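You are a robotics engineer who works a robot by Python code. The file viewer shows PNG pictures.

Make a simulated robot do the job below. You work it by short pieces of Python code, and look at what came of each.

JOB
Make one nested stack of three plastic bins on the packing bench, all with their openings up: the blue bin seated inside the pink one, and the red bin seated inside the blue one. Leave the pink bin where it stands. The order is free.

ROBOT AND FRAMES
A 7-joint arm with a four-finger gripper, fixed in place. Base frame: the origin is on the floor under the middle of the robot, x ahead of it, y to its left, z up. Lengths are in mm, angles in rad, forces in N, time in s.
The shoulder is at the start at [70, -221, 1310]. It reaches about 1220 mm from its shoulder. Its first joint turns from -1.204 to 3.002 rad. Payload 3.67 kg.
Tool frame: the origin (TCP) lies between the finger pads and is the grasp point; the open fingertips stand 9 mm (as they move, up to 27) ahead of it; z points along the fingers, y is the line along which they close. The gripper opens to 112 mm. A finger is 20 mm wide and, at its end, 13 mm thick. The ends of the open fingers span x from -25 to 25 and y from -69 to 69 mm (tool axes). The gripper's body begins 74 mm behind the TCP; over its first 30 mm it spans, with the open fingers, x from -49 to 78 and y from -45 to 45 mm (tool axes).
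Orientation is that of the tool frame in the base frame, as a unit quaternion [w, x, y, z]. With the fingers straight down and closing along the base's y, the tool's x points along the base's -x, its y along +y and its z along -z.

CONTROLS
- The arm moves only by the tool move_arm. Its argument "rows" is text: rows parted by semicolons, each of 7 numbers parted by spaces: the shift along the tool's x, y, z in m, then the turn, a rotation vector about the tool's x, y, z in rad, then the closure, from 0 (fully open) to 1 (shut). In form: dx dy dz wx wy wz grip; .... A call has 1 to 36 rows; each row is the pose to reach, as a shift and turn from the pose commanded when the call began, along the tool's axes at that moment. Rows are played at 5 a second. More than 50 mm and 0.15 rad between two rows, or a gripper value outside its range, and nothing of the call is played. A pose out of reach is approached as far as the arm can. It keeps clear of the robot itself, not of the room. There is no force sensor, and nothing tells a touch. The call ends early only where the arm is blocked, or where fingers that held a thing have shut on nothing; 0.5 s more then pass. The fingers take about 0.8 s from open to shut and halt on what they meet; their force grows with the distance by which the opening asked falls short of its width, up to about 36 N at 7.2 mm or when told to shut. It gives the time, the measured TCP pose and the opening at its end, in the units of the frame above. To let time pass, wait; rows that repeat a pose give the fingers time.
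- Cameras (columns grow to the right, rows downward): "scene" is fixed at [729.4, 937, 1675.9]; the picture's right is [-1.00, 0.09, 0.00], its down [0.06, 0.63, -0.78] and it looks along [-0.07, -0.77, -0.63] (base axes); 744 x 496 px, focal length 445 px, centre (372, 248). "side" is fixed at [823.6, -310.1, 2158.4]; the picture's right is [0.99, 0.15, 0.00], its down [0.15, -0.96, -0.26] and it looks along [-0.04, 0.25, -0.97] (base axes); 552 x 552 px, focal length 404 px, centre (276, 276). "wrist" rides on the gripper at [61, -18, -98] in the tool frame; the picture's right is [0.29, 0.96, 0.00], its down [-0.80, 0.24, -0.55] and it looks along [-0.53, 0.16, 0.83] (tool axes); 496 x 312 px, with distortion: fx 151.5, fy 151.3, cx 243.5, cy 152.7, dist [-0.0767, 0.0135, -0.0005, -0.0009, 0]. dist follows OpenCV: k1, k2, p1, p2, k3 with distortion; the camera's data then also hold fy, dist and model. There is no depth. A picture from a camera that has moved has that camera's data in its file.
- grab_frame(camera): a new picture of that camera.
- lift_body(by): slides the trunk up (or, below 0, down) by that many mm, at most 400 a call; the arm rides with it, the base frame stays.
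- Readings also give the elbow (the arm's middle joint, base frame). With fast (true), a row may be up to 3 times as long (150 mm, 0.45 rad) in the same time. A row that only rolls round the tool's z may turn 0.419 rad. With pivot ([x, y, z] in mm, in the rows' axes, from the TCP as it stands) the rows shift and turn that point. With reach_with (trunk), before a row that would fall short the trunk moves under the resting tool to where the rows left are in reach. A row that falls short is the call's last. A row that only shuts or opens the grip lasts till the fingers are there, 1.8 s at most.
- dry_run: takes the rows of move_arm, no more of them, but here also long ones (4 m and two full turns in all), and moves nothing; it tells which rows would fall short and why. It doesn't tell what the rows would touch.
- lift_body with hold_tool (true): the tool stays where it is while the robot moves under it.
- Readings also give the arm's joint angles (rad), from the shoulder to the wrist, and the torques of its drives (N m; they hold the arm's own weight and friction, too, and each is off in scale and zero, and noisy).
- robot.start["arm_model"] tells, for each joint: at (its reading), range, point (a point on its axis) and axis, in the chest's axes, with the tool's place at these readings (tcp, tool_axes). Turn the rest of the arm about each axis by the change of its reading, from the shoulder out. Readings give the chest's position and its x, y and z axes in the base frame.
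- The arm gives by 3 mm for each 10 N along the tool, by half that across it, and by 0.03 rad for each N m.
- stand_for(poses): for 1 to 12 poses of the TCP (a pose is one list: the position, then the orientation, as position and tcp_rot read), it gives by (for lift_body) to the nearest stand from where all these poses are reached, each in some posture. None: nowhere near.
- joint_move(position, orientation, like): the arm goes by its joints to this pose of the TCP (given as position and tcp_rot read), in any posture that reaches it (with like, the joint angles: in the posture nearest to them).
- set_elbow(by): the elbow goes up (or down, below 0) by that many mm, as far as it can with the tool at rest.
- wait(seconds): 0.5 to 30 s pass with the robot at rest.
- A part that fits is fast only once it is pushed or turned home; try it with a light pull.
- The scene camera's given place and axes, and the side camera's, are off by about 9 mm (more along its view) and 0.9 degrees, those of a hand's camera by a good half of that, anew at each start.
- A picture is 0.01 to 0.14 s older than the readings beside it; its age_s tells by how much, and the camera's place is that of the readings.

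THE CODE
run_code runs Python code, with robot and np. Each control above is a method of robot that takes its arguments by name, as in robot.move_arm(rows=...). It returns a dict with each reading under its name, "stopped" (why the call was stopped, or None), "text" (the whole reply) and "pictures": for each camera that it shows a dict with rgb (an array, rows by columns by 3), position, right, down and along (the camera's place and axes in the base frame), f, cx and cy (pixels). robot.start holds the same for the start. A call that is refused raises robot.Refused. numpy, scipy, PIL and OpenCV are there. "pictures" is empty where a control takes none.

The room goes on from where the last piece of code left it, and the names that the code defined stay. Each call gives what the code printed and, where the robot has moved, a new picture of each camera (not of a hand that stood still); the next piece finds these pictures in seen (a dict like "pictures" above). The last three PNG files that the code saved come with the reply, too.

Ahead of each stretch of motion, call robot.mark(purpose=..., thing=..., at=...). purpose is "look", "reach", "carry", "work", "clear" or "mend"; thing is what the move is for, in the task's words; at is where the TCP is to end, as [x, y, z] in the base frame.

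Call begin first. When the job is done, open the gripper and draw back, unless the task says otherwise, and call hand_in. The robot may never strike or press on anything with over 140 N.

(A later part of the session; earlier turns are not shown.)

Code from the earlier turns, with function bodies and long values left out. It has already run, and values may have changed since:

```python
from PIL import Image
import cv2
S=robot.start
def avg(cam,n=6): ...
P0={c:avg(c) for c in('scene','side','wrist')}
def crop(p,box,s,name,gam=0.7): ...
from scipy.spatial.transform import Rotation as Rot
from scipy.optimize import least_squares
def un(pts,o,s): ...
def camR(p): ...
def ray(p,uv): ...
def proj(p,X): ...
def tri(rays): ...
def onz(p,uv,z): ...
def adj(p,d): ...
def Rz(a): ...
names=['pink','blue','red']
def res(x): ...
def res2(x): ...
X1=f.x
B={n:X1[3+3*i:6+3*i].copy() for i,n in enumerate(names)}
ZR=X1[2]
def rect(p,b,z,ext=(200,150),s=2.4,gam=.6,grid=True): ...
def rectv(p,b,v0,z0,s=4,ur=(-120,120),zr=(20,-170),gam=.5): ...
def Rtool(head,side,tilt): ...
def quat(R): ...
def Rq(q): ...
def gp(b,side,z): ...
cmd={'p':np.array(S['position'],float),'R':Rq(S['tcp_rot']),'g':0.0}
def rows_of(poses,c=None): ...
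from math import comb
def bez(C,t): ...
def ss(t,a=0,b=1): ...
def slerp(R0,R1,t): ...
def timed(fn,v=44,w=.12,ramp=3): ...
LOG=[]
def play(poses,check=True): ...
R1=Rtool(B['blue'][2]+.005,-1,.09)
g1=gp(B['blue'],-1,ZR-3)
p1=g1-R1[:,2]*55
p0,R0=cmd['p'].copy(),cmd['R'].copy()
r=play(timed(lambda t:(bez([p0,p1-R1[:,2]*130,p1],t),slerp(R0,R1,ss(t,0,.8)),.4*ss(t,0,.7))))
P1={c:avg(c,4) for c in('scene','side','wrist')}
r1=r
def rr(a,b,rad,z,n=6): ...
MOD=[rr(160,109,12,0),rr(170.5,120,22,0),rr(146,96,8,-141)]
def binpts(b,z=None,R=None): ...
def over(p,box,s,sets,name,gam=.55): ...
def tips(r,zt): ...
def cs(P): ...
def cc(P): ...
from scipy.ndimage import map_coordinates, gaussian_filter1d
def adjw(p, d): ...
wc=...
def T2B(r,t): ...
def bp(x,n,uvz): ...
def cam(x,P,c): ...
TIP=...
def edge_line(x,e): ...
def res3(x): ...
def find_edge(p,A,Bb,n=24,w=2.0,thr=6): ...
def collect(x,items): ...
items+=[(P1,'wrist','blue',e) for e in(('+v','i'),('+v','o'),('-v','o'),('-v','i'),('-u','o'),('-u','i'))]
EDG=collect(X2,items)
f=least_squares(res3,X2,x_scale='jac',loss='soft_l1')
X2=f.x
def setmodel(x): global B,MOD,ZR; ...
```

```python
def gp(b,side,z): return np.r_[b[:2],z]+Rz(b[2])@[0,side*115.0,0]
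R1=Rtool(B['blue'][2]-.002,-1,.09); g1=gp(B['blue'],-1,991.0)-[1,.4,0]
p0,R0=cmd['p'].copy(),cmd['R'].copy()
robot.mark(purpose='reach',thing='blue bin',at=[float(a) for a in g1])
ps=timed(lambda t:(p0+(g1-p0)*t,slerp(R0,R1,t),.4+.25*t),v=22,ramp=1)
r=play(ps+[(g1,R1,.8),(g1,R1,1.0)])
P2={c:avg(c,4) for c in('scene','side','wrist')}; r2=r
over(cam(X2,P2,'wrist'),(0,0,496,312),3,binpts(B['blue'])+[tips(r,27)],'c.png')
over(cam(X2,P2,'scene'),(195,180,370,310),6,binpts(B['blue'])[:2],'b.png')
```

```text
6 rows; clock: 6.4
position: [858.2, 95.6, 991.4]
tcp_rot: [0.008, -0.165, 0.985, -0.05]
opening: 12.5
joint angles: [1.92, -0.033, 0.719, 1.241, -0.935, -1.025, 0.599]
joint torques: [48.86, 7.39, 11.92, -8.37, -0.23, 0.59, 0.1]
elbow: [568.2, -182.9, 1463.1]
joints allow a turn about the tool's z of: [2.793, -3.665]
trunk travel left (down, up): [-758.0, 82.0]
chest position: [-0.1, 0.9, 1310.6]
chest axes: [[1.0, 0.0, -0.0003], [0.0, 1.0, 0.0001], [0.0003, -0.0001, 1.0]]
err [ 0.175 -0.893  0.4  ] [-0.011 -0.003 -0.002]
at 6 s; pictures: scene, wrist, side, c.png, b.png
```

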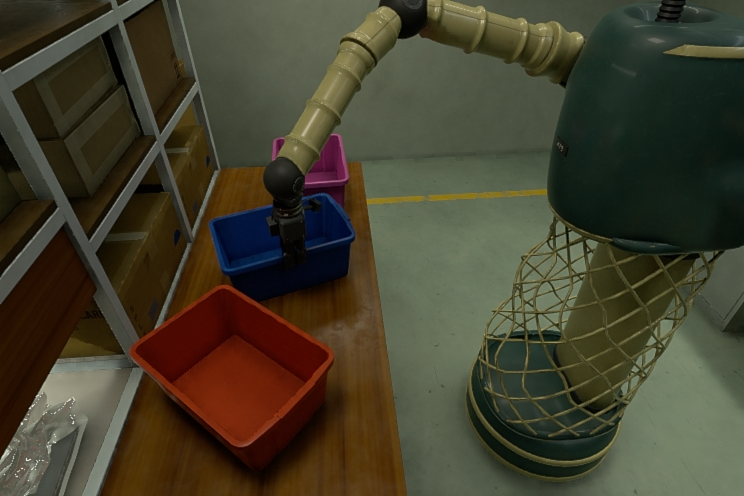

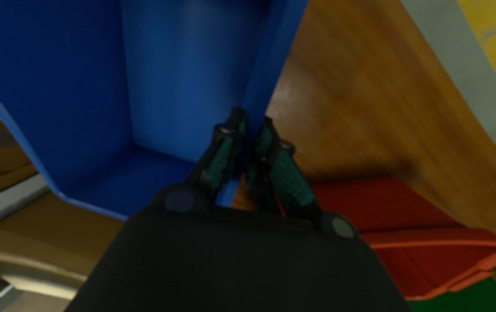

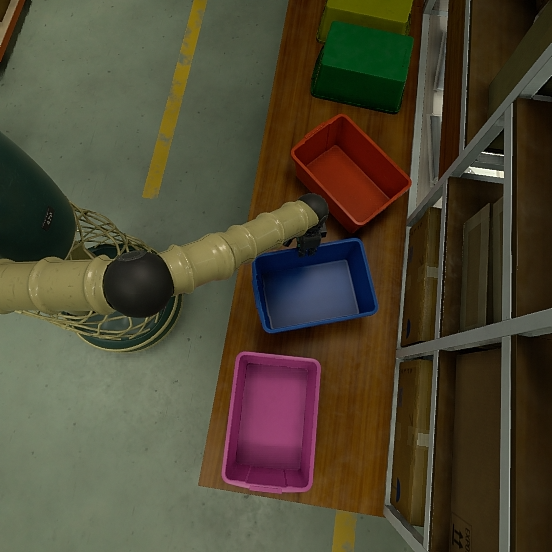

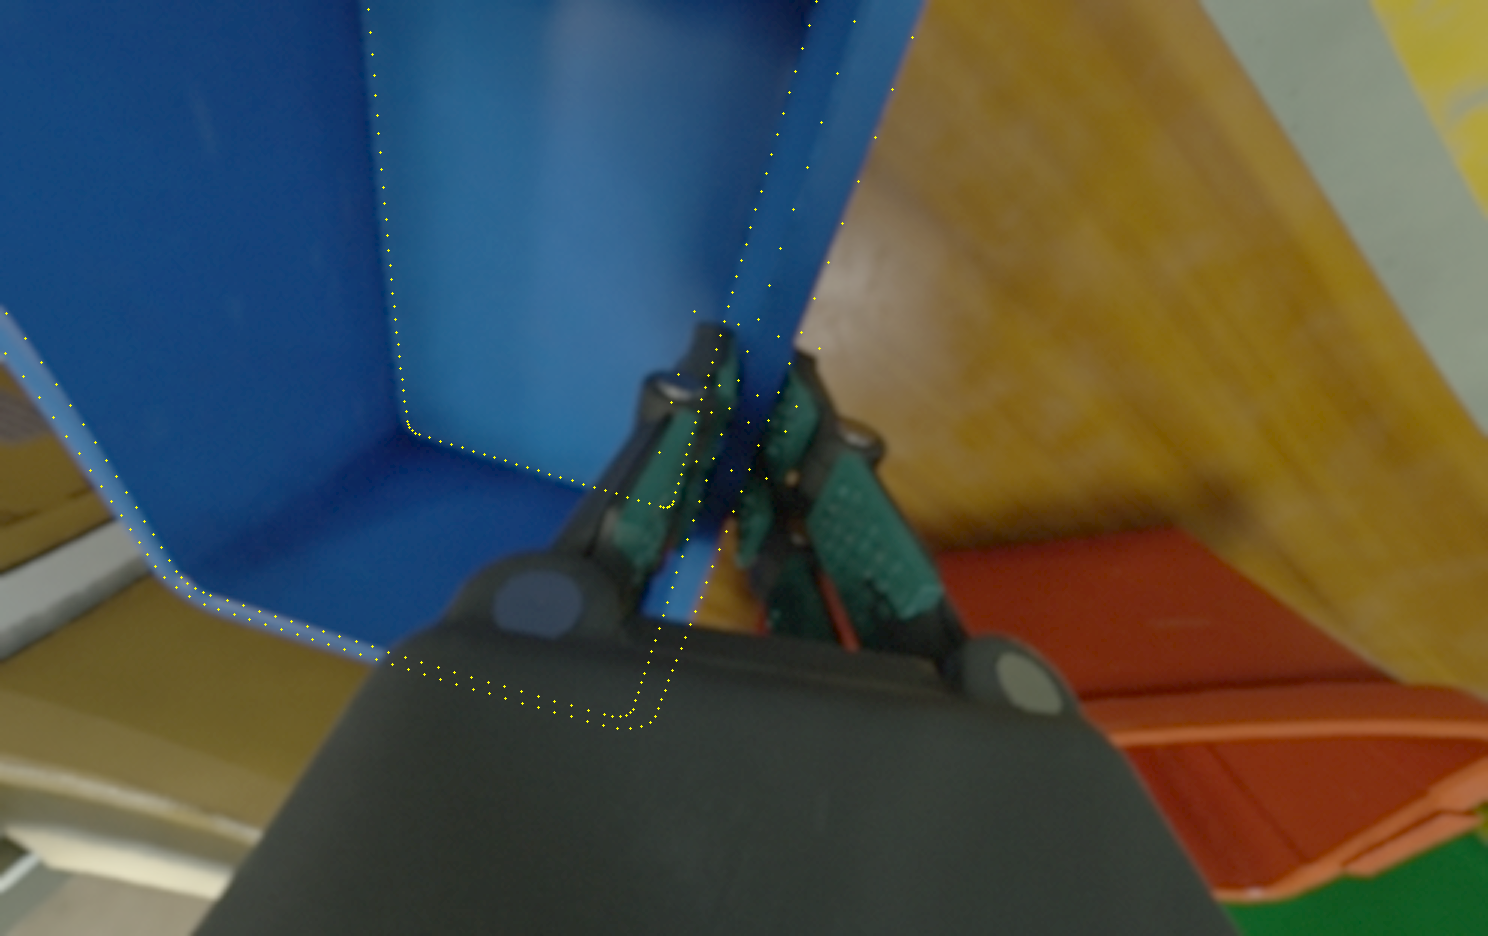

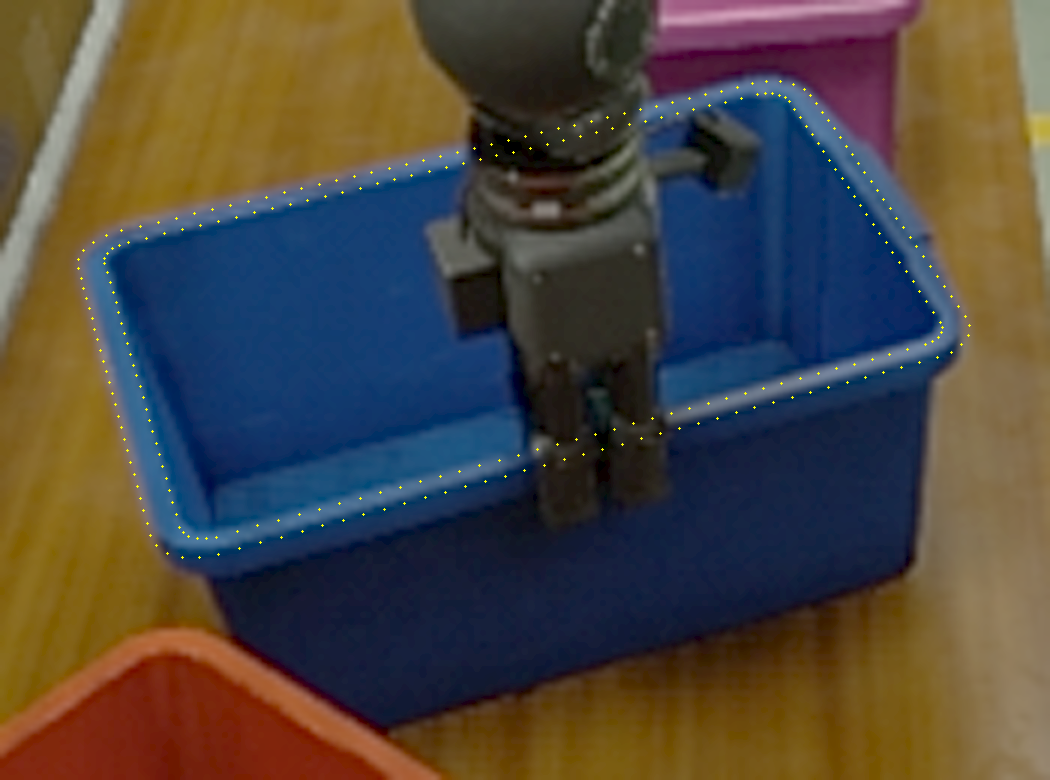

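```python
p0,R0=cmd['p'].copy(),cmd['R'].copy()
robot.mark(purpose='carry',thing='blue bin',at=[float(a) for a in gp(B['pink'],-1,1013)])
p1=p0+[-8,-8,130]
r=play(timed(lambda t:(bez([p0,p0+[0,0,70],p1],t),R0,1.0),v=32,ramp=3))
P3={c:avg(c,4) for c in('scene','side','wrist')}; r3=r
def pts3(c,R): return [m@R.T+c for m in MOD]
def inhand(r,c,R): Rt=Rq(r['tcp_rot']); return Rt.T@(c-r['position']),Rt.T@R
def fromhand(r,H): Rt=Rq(r['tcp_rot']); return Rt@H[0]+r['position'],Rt@H[1]
H0=inhand(r2,np.r_[B['blue'][:2],ZR],Rz(B['blue'][2]))
c,R=fromhand(r,H0)
over(cam(X2,P3,'wrist'),(0,0,496,312),3,pts3(c,R),'c.png')
over(cam(X2,P3,'scene'),(185,130,370,310),6,pts3(c,R),'b.png')
over(cam(X2,P3,'side'),(235,210,400,350),6,pts3(c,R),'a.png')
```

```text
8 rows; clock: 8.5
position: [849.8, 87.3, 1121.6]
tcp_rot: [0.006, -0.164, 0.986, -0.041]
opening: 12.0
joint angles: [2.072, 0.033, 0.792, 1.302, -0.873, -1.141, 0.569]
joint torques: [48.62, 6.77, 13.67, -10.0, -0.65, 0.24, 0.09]
elbow: [539.2, -210.5, 1538.3]
joints allow a turn about the tool's z of: [2.793, -3.665]
trunk travel left (down, up): [-758.0, 82.0]
chest position: [0.5, -0.1, 1309.4]
chest axes: [[1.0, 0.0, -0.0004], [0.0, 1.0, 0.0001], [0.0004, -0.0001, 1.0]]
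err [-0.225 -1.193  0.6  ] [ 0.006  0.004 -0.004]
at 8 s; pictures: scene, wrist, side, c.png, b.png, a.png
```

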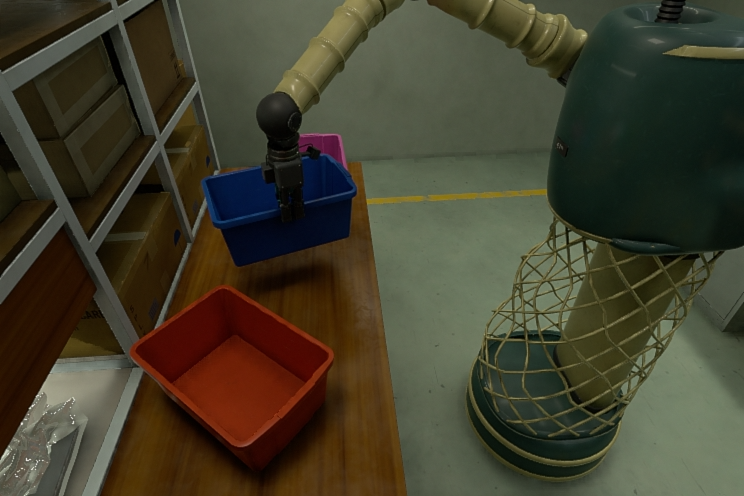

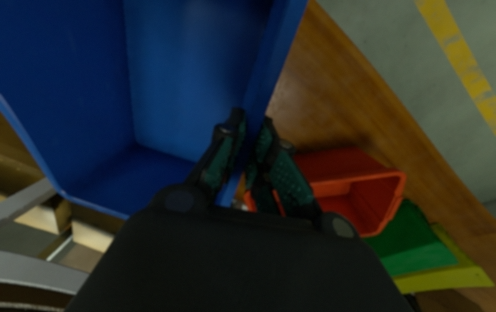

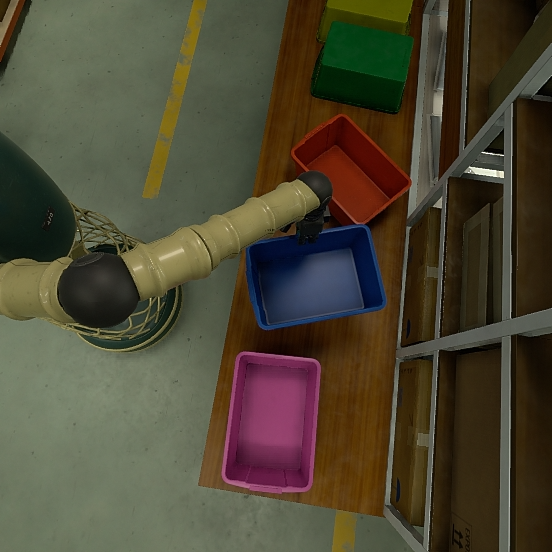

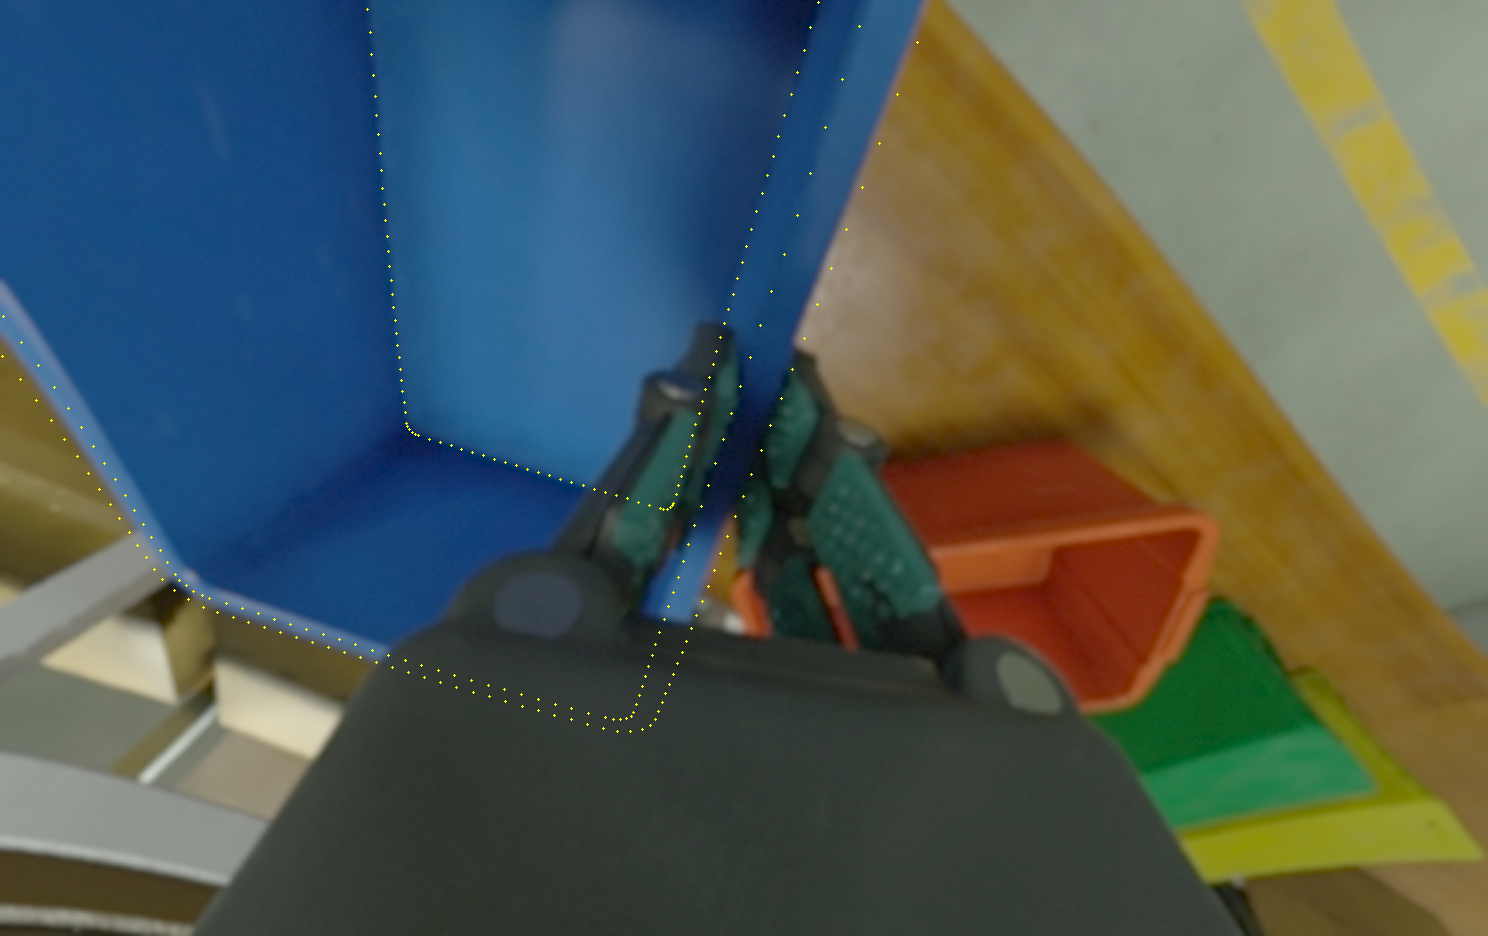

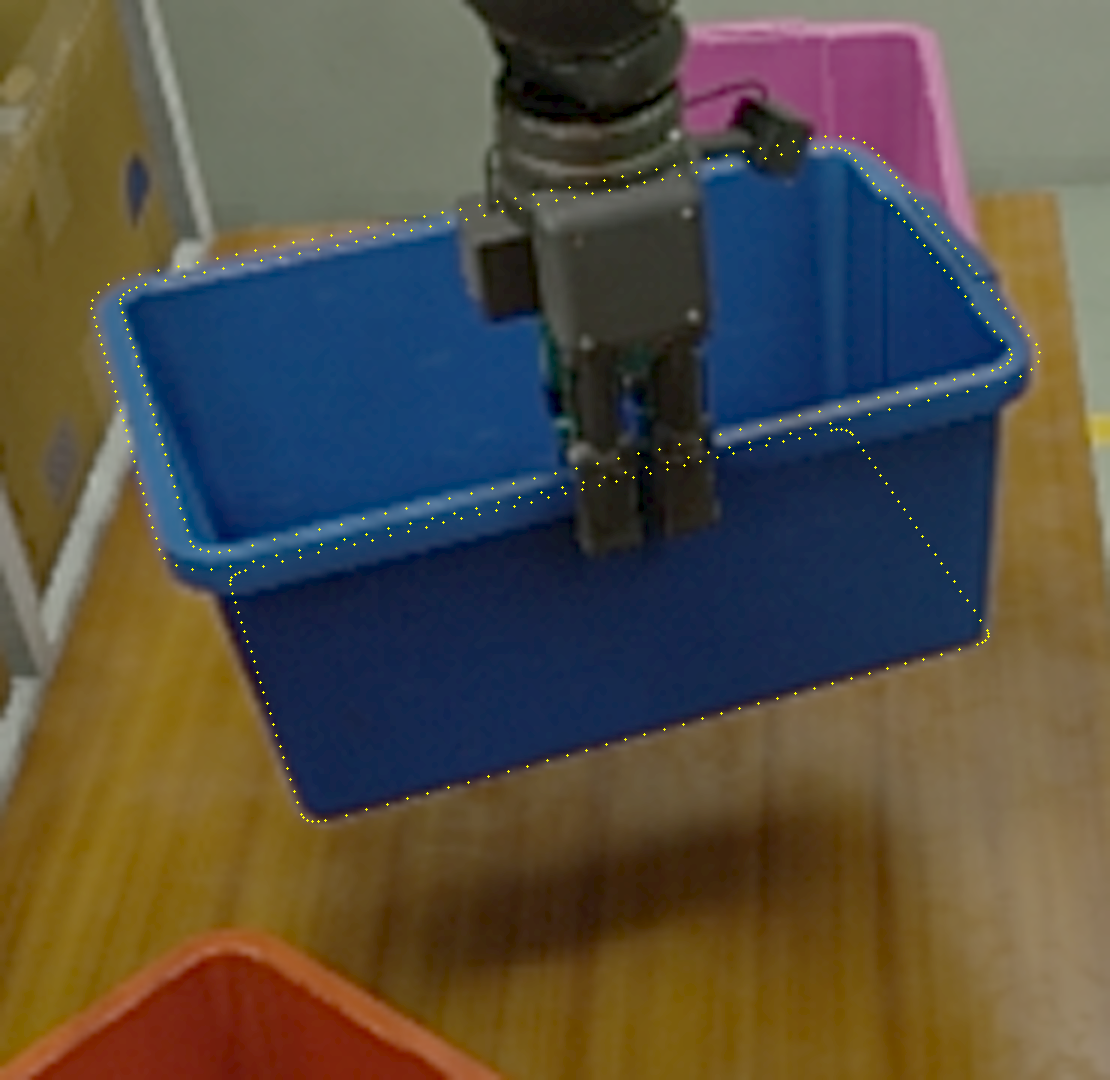

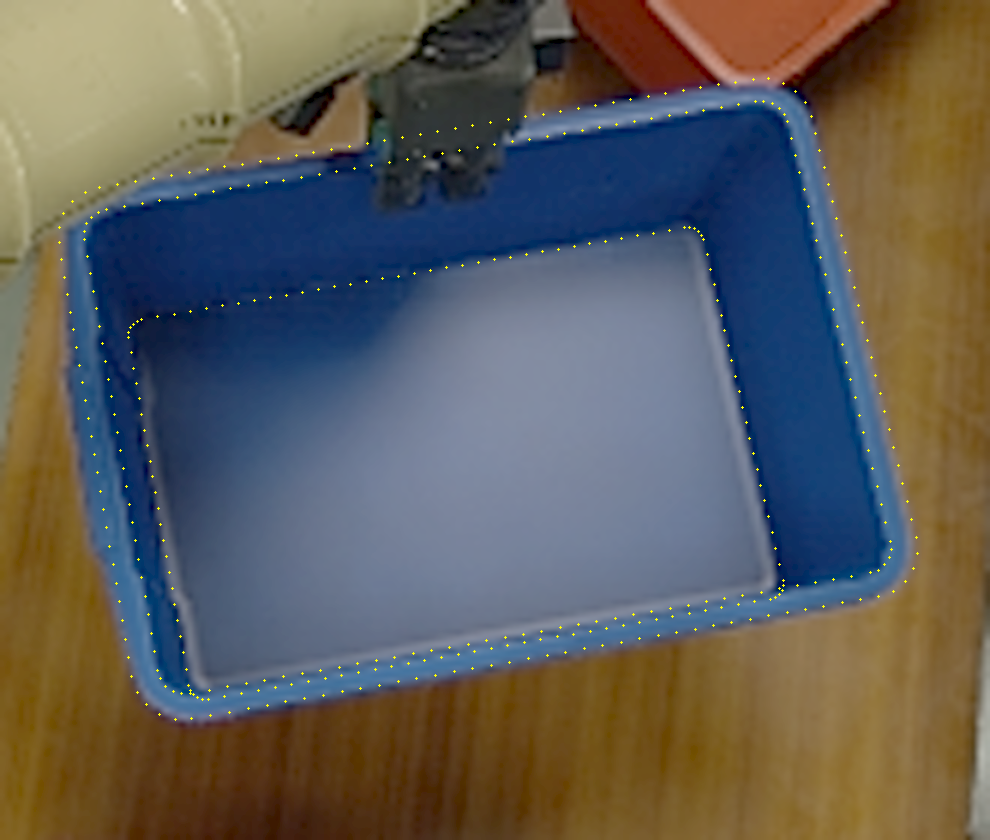

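```python
def fitbin(P,c,R,items,x=None,verbose=False):
    x=X2 if x is None else x
    c0,R0=np.array(c),R
    for it in range(3):
        E=[]
        for cn,e in items:
            p=cam(x,P,cn); L=np.array(edge_line(x,e),float); A,Bb=L@R.T+c
            o=find_edge(p,A,Bb,w=2.5 if cn=='wrist' else 1.6)
            if len(o)>=5:
                s=np.array([a[1] for a in o]); ok=abs(s-np.median(s))<.8
                if ok.sum()>=4:
                    E.append((p,L,np.array([ray(p,a[0])[1] for a,k in zip(o,ok) if k]),cn))
                    if verbose and it==2: print(cn,e,ok.sum(),s[ok].mean().round(2),s[ok].std().round(2))
        def rs(d):
            Rn=Rot.from_rotvec(d[3:]).as_matrix()@R0; out=list(d[:3]/15)+list(d[3:]/.1)
            for p,L,D,cn in E:
                A,Bb=L@Rn.T+c0+d[:3]-p['position']; n=np.cross(A,Bb); n/=np.linalg.norm(n)
                out+=list(D@n*p['f']/(.6 if cn=='wrist' else .35)*np.sqrt(2/len(D)))
            return np.array(out)
        f=least_squares(rs,np.zeros(6),x_scale='jac',loss='soft_l1',f_scale=.5); c=c0+f.x[:3]; R=Rot.from_rotvec(f.x[3:]).as_matrix()@R0
    print('centre',c,'yaw,pitch,roll',Rot.from_matrix(R).as_euler('ZYX'),'sd',np.sqrt(np.diag(np.linalg.inv(f.jac.T@f.jac))),'cost',round(f.cost,1))
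    return c,R
SIDE=[('side',(k,io)) for k in('+v','-v','-u') for io in'io']+[('side',('+u1','i')),('side',('+u2','i'))]
WR=[('wrist',e) for e in(('+v','i'),('+v','o'),('-v','o'),('-u','o'),('-u','i'))]
c,R=fromhand(r3,H0); Rs=Rot.from_rotvec(-.02*R[:,0]).as_matrix(); c=r3['position']+Rs@(c-r3['position']); R=Rs@R
c3,R3=fitbin(P3,c,R,SIDE+WR+[('scene',e) for e in(('+v','i'),('+v','o'),('-u','i'),('-u','o'),('-v','i'))],verbose=True)
print(inhand(r3,c3,R3),H0)
```

```text
side ('+v', 'i') 22 0.61 0.28
side ('+v', 'o') 24 0.05 0.24
side ('-v', 'i') 20 0.27 0.29
side ('-v', 'o') 16 -0.05 0.21
side ('-u', 'i') 24 -0.05 0.09
side ('-u', 'o') 24 -0.01 0.27
side ('+u1', 'i') 24 -0.02 0.08
side ('+u2', 'i') 24 0.0 0.07
wrist ('+v', 'i') 10 0.43 0.05
wrist ('+v', 'o') 6 -2.1 0.24
wrist ('-v', 'o') 9 -0.57 0.42
wrist ('-u', 'o') 10 -1.07 0.16
wrist ('-u', 'i') 11 1.16 0.11
scene ('+v', 'i') 13 0.02 0.2
scene ('+v', 'o') 5 0.28 0.32
scene ('-u', 'i') 24 0.26 0.18
scene ('-u', 'o') 21 -0.17 0.3
scene ('-v', 'i') 22 -0.01 0.19
centre [ 888.3    -21.301 1116.671] yaw,pitch,roll [-2.809  0.002 -0.044] sd [0.299 0.316 0.446 0.004 0.004 0.003] cost 12.2
(array([  -1.288, -114.414,   14.445]), array([[ 1.   , -0.004,  0.003],
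       [-0.003, -0.992, -0.127],
       [ 0.004,  0.127, -0.992]])) (array([  -1.65 , -113.353,   12.591]), array([[ 1.   , -0.004,  0.001],
       [-0.004, -0.995, -0.101],
       [ 0.001,  0.101, -0.995]]))
at 8 s; pictures: none, as the robot has not moved
```

```python
def cmdhand(c,R): return cmd['R'].T@(c-cmd['p']),cmd['R'].T@R
def tool_for(c,R,H): Rt=R@H[1].T; return c-Rt@H[0],Rt,1.0
def clearance(fn,others):
    m=1e9; mx=0
    for t in np.linspace(0,1,100):
        c,R=fn(t); bot=rr(150,100,8,-145)@R.T+c; top=rr(182,121,22,0)@R.T+c; mx=max(mx,top[:,0].max())
        for b,z in others:
            l=(bot-np.r_[b[:2],z])@Rz(b[2]); d=np.c_[np.maximum(abs(l[:,0])-182,0),np.maximum(abs(l[:,1])-121,0),np.maximum(l[:,2],0)]
            m=min(m,np.linalg.norm(d,axis=1).min())
    return m,mx
HC=cmdhand(c3,R3); Rp=Rz(B['pink'][2]); ct=np.r_[B['pink'][:2],1160]
fn=lambda t:(bez([c3,c3+[0,-10,90],(c3+ct)/2*[1,1,0]+[0,0,1185],ct+[0,15,35],ct],t),slerp(R3,Rp,ss(t,.08,.92)))
cl=clearance(fn,[(B['pink'],ZR),(B['red'],ZR)]); print(cl); assert cl[0]>20 and cl[1]<1150
r=play(timed(lambda t:tool_for(*fn(t),HC),v=36,w=.1,ramp=3))
P4={c:avg(c,4) for c in('scene','side','wrist')}; r4=r
H3=inhand(r3,c3,R3); c,R=fromhand(r,H3)
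c4,R4=fitbin(P4,c,R,SIDE+WR+[('scene',e) for e in(('+v','i'),('+v','o'),('-u','i'))],verbose=True)
over(cam(X2,P4,'scene'),(240,60,390,230),6,pts3(c4,R4)+binpts(B['pink'])[:2],'b.png')
over(cam(X2,P4,'side'),(195,335,345,525),6,pts3(c4,R4)+binpts(B['pink'])[:1],'a.png')
```

```text
(np.float64(24.662807221390835), np.float64(1093.8429186279182))
19 rows; clock: 12.9
position: [719.6, -409.2, 1159.2]
tcp_rot: [-0.046, 0.725, -0.685, 0.048]
opening: 12.5
joint angles: [2.386, 1.014, 0.646, 1.878, -1.323, -1.176, -0.974]
joint torques: [31.83, -21.1, 21.57, -4.28, -0.6, 1.01, 0.02]
elbow: [294.0, -647.9, 1505.3]
joints allow a turn about the tool's z of: [5.585, -1.92]
trunk travel left (down, up): [-758.0, 82.0]
chest position: [1.0, -0.6, 1309.9]
chest axes: [[1.0, -0.0001, -0.0003], [0.0001, 1.0, 0.0009], [0.0003, -0.0009, 1.0]]
err [ 0.206 -1.058  0.009] [-0.005  0.001  0.001]
side ('+v', 'i') 24 0.03 0.15
side ('+v', 'o') 24 -0.18 0.28
side ('-v', 'i') 17 0.02 0.28
side ('-v', 'o') 15 -0.1 0.31
side ('-u', 'i') 24 -0.48 0.19
side ('-u', 'o') 24 0.2 0.19
side ('+u1', 'i') 24 0.12 0.14
side ('+u2', 'i') 24 -0.11 0.13
wrist ('+v', 'i') 10 0.76 0.23
wrist ('+v', 'o') 7 -0.97 0.27
wrist ('-v', 'o') 8 -0.02 0.35
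wrist ('-u', 'o') 4 -0.12 0.43
wrist ('-u', 'i') 9 0.19 0.33
scene ('+v', 'i') 24 0.18 0.11
scene ('+v', 'o') 24 0.25 0.15
scene ('-u', 'i') 24 0.08 0.09
centre [ 834.023 -404.854 1159.918] yaw,pitch,roll [-1.515 -0.     0.003] sd [0.276 0.433 0.977 0.006 0.008 0.003] cost 6.7
at 13 s; pictures: scene, wrist, side, b.png, a.png
```

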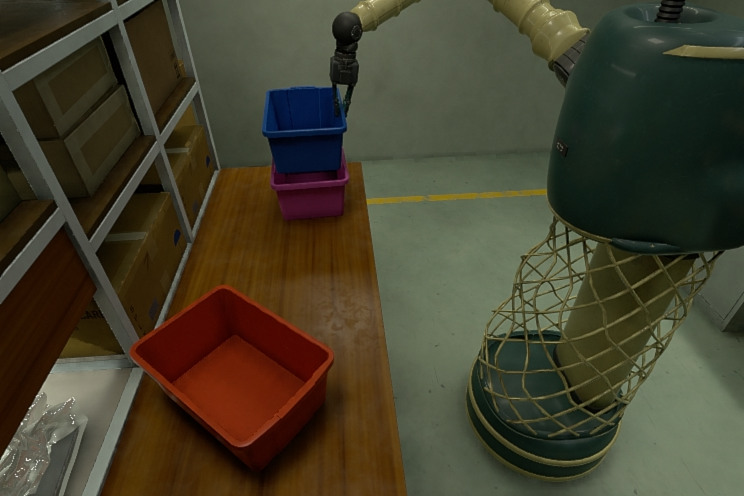

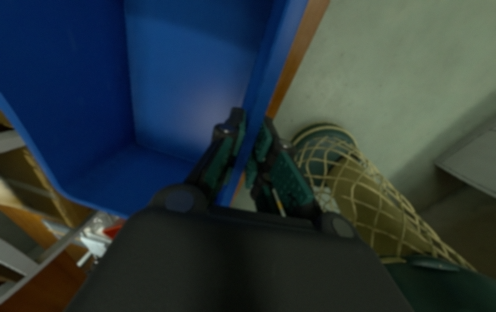

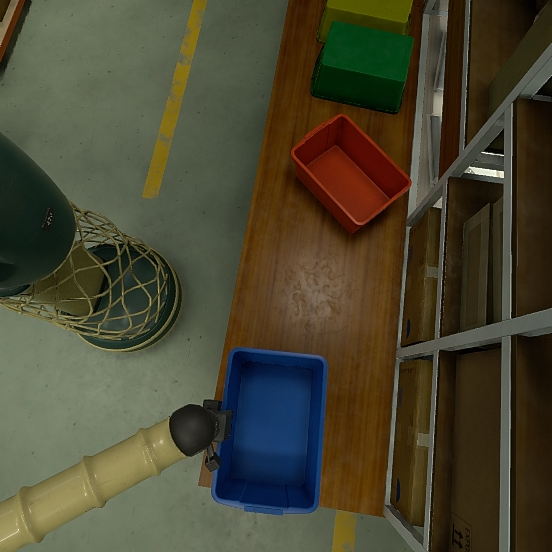

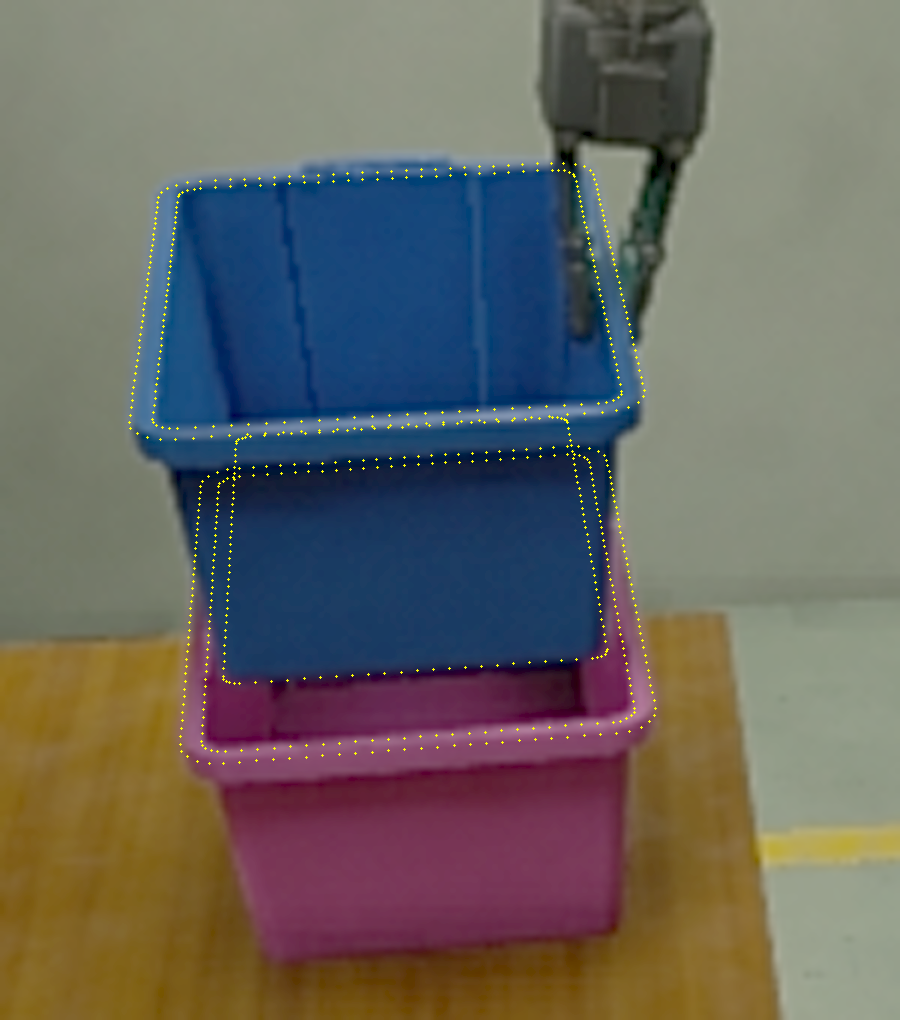

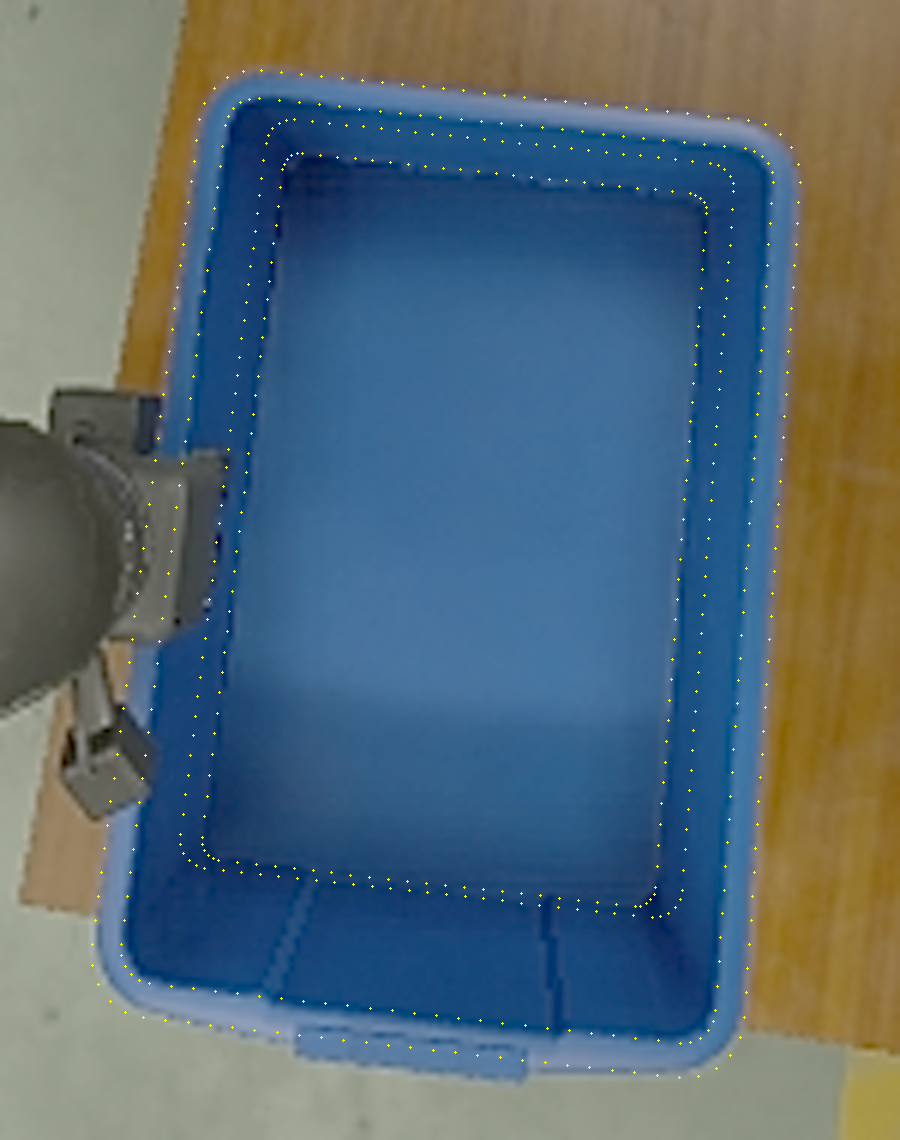

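```python
SC=[('scene',e) for e in(('+v','i'),('+v','o'),('-v','i'),('-v','o'),('-u','i'))]
cp,Rpk=fitbin(P0,np.r_[B['pink'][:2],ZR],Rp,SIDE+SC)
HC=cmdhand(c4,R4); tgt=(cp[:2]+B['pink'][:2])/2; assert np.linalg.norm(tgt-B['pink'][:2])<2
ct=np.r_[tgt,1022]
fn=lambda t:(bez([c4,np.r_[tgt,1140],np.r_[tgt,1080],ct],t),slerp(R4,Rp,ss(t,0,.4)))
r=play(timed(lambda t:tool_for(*fn(t),HC),v=18,w=.1,ramp=2))
P5={c:avg(c,4) for c in('scene','side','wrist')}; r5=r
c,R=fromhand(r,inhand(r4,c4,R4))
c5,R5=fitbin(P5,c,R,SIDE+WR+[('scene',e) for e in(('+v','i'),('+v','o'),('-u','i'))])
over(cam(X2,P5,'scene'),(255,100,370,230),8,binpts(B['pink'])[1:2],'b.png')
over(cam(X2,P5,'side'),(205,340,335,505),6,pts3(c5,R5),'a.png')
crop(P5['wrist'],(0,0,496,312),3,'c.png')
```

```text
centre [ 835.541 -401.548  988.755] yaw,pitch,roll [-1.517 -0.017  0.003] sd [0.365 0.502 1.473 0.009 0.016 0.003] cost 4.1
10 rows; clock: 15.3
position: [722.1, -404.9, 1022.2]
tcp_rot: [-0.048, 0.725, -0.686, 0.045]
opening: 12.5
joint angles: [2.196, 0.981, 0.595, 1.873, -1.443, -0.967, -0.906]
joint torques: [32.32, -16.09, 18.25, -0.67, -0.1, 1.28, 0.02]
elbow: [334.7, -640.4, 1466.4]
joints allow a turn about the tool's z of: [5.76, -2.094]
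trunk travel left (down, up): [-758.0, 82.0]
chest position: [1.1, -0.2, 1310.0]
chest axes: [[1.0, 0.0, -0.0003], [0.0, 1.0, 0.0006], [0.0003, -0.0006, 1.0]]
err [ 1.183 -0.173  0.592] [ 0.002 -0.     0.001]
centre [ 835.801 -399.99  1022.557] yaw,pitch,roll [-1.518  0.013  0.006] sd [0.295 0.464 1.176 0.007 0.009 0.003] cost 6.3
at 15 s; pictures: scene, wrist, side, b.png, a.png, c.png
```

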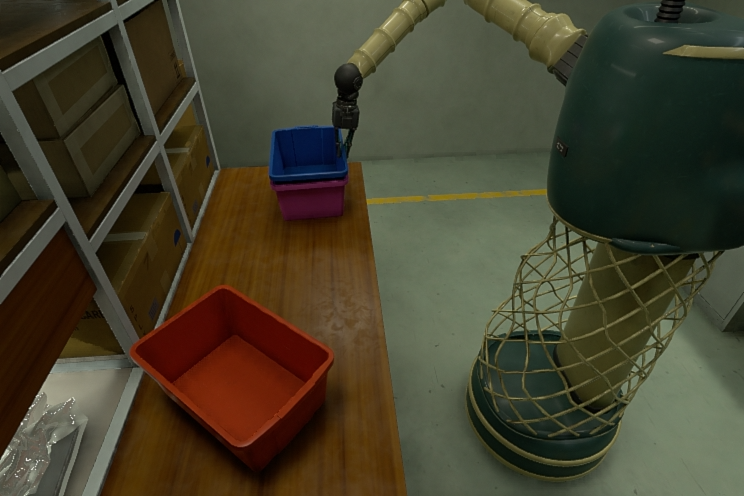

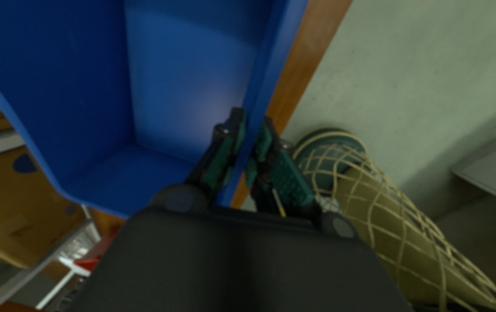

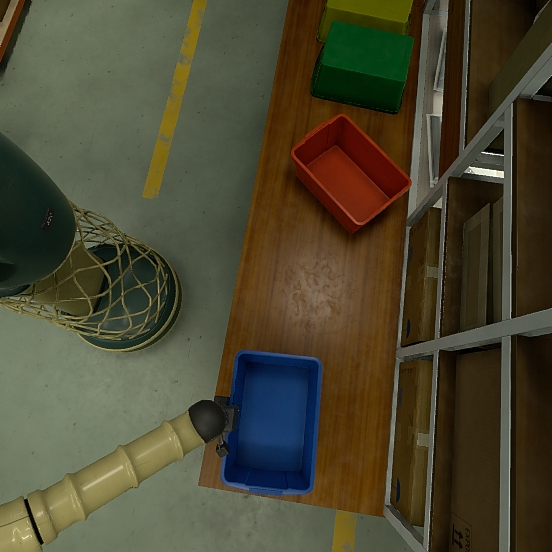

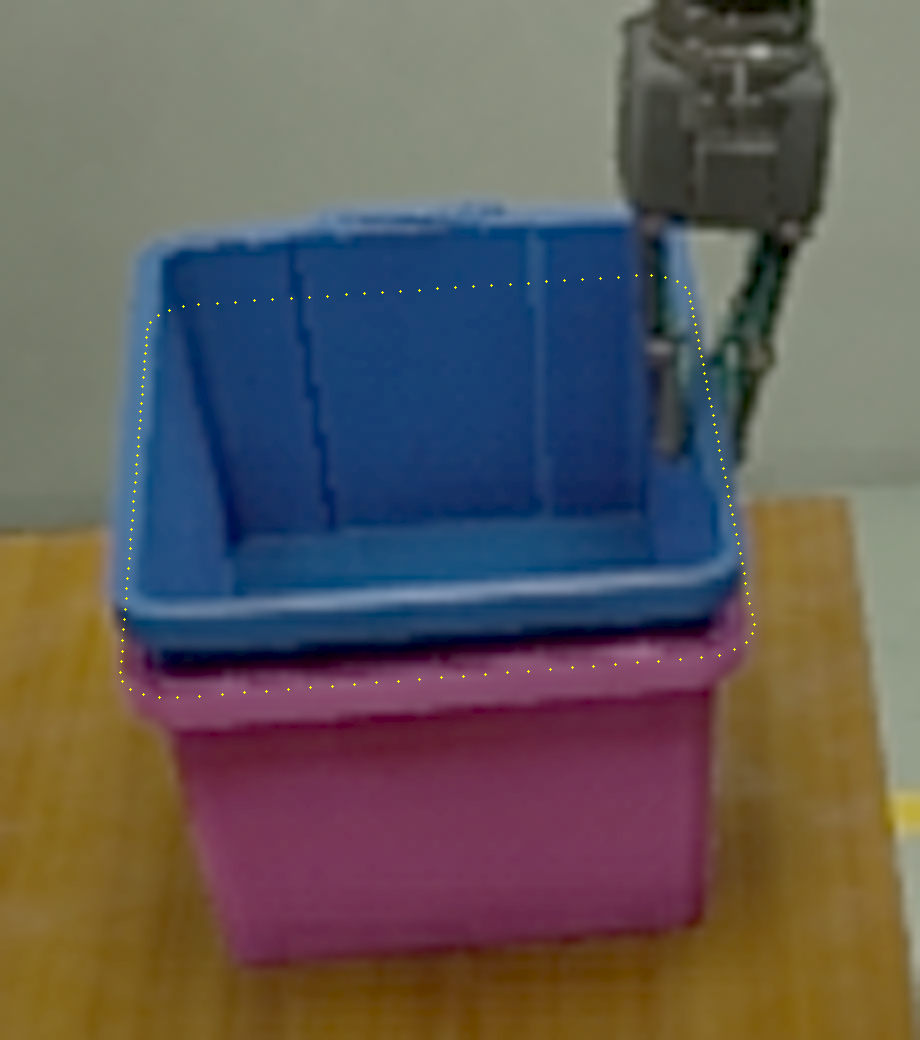

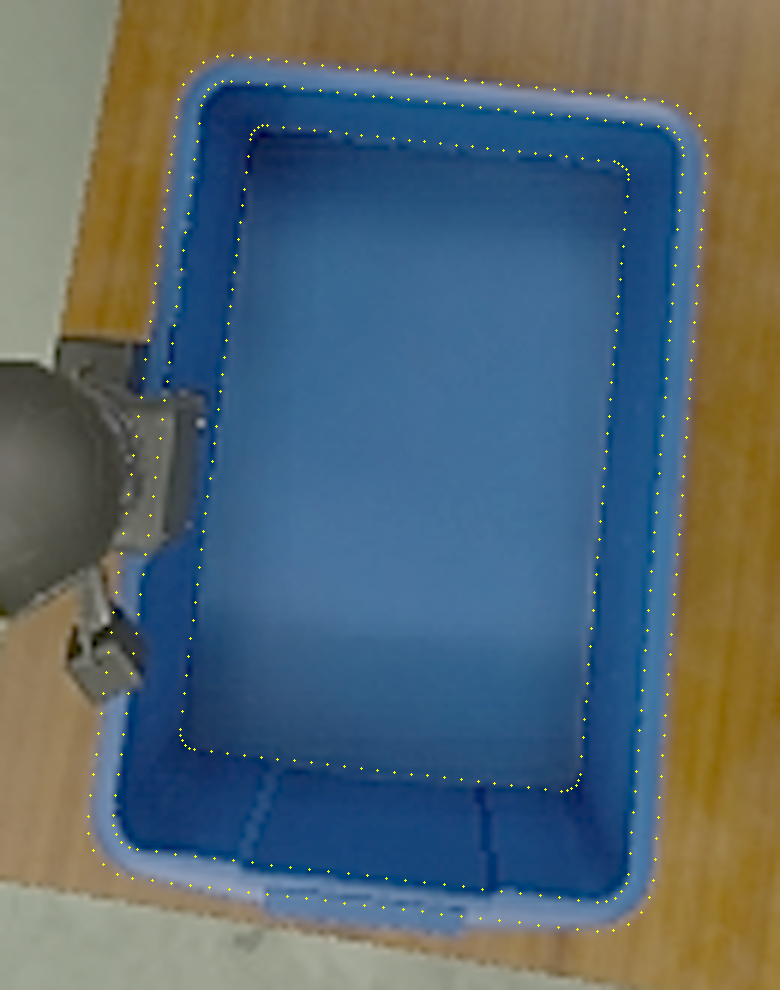

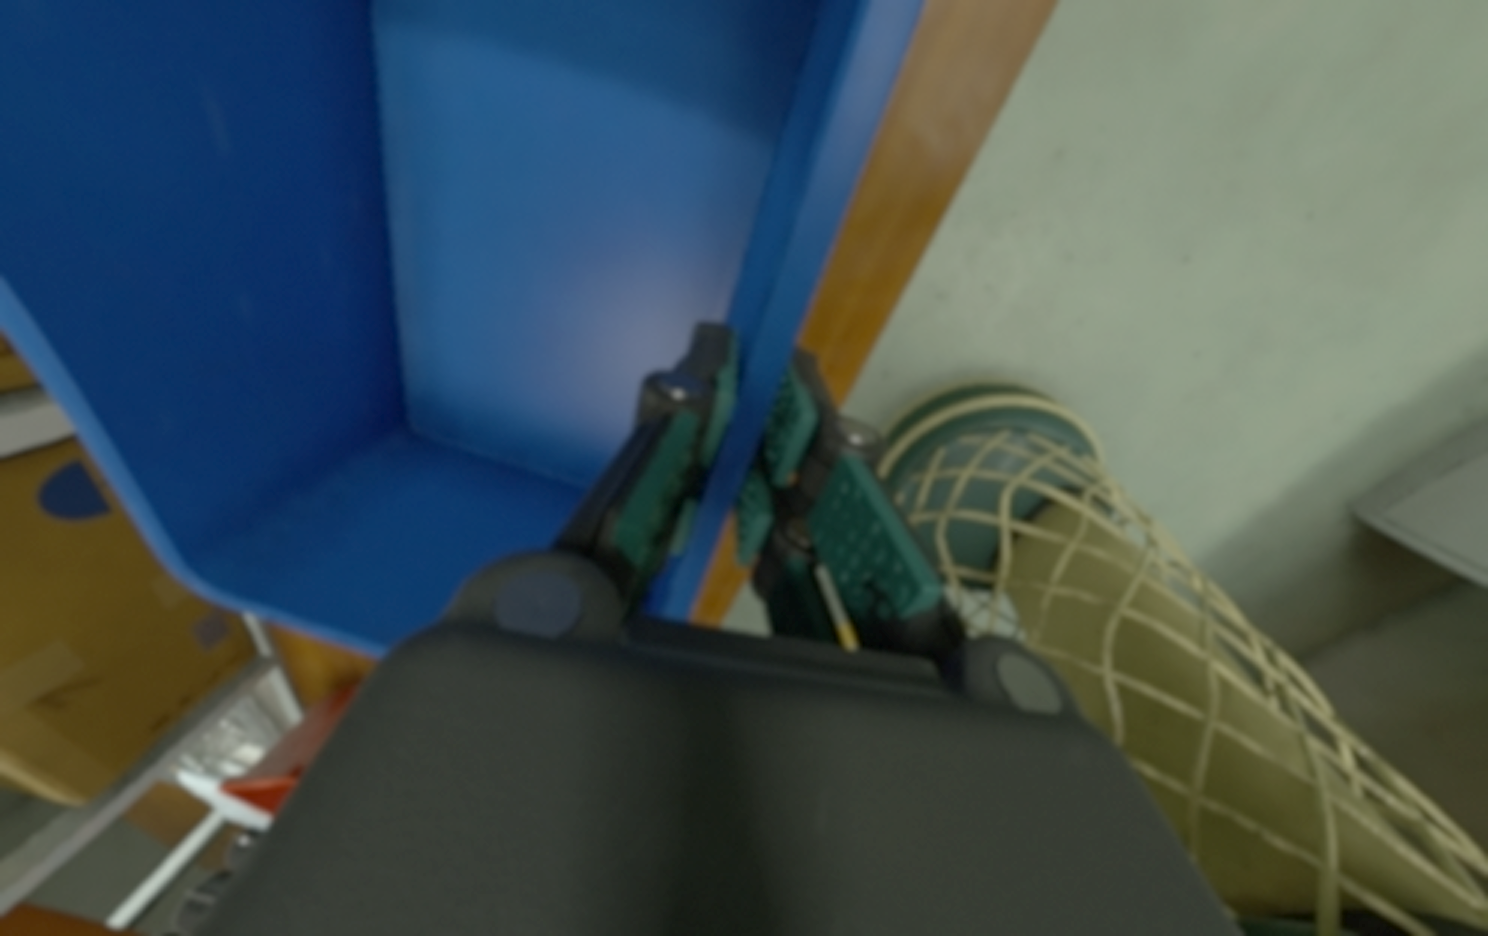

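```python
p0,R0=cmd['p'].copy(),cmd['R'].copy()
r=play([(p0+np.array([-.5,-1,-11])*t,R0,1.0) for t in(.35,.7,1)])
P6={c:avg(c,4) for c in('scene','side','wrist')}; r6=r
c,R=fromhand(r,inhand(r5,c5,R5))
c6,R6=fitbin(P6,c,R,SIDE+WR+[('scene',e) for e in(('+v','i'),('+v','o'),('-u','i'))])
over(cam(X2,P6,'scene'),(255,100,370,230),8,binpts(B['pink'])[1:2],'b.png')
Image.fromarray(np.clip(128+4*(P6['wrist']['f32']-P5['wrist']['f32']),0,255).astype(np.uint8)).resize((992,624)).save('c.png')
```

```text
3 rows; clock: 16.1
position: [719.4, -405.2, 1021.5]
tcp_rot: [-0.049, 0.724, -0.686, 0.046]
opening: 12.5
joint angles: [2.194, 0.979, 0.592, 1.871, -1.445, -0.958, -0.908]
joint torques: [21.1, -14.25, 8.92, 0.73, -0.66, 1.17, 0.09]
elbow: [336.9, -640.4, 1462.9]
joints allow a turn about the tool's z of: [5.934, -2.094]
trunk travel left (down, up): [-758.0, 82.0]
chest position: [-1.6, 1.2, 1309.3]
chest axes: [[1.0, -0.0001, 0.0014], [0.0001, 1.0, -0.0003], [-0.0014, 0.0003, 1.0]]
err [-1.017  0.527 10.892] [ 0.003 -0.003 -0.   ]
centre [ 835.03  -400.055 1022.356] yaw,pitch,roll [-1.516  0.014  0.016] sd [0.297 0.457 1.142 0.007 0.009 0.003] cost 7.1
at 16 s; pictures: scene, wrist, side, b.png, c.png
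```

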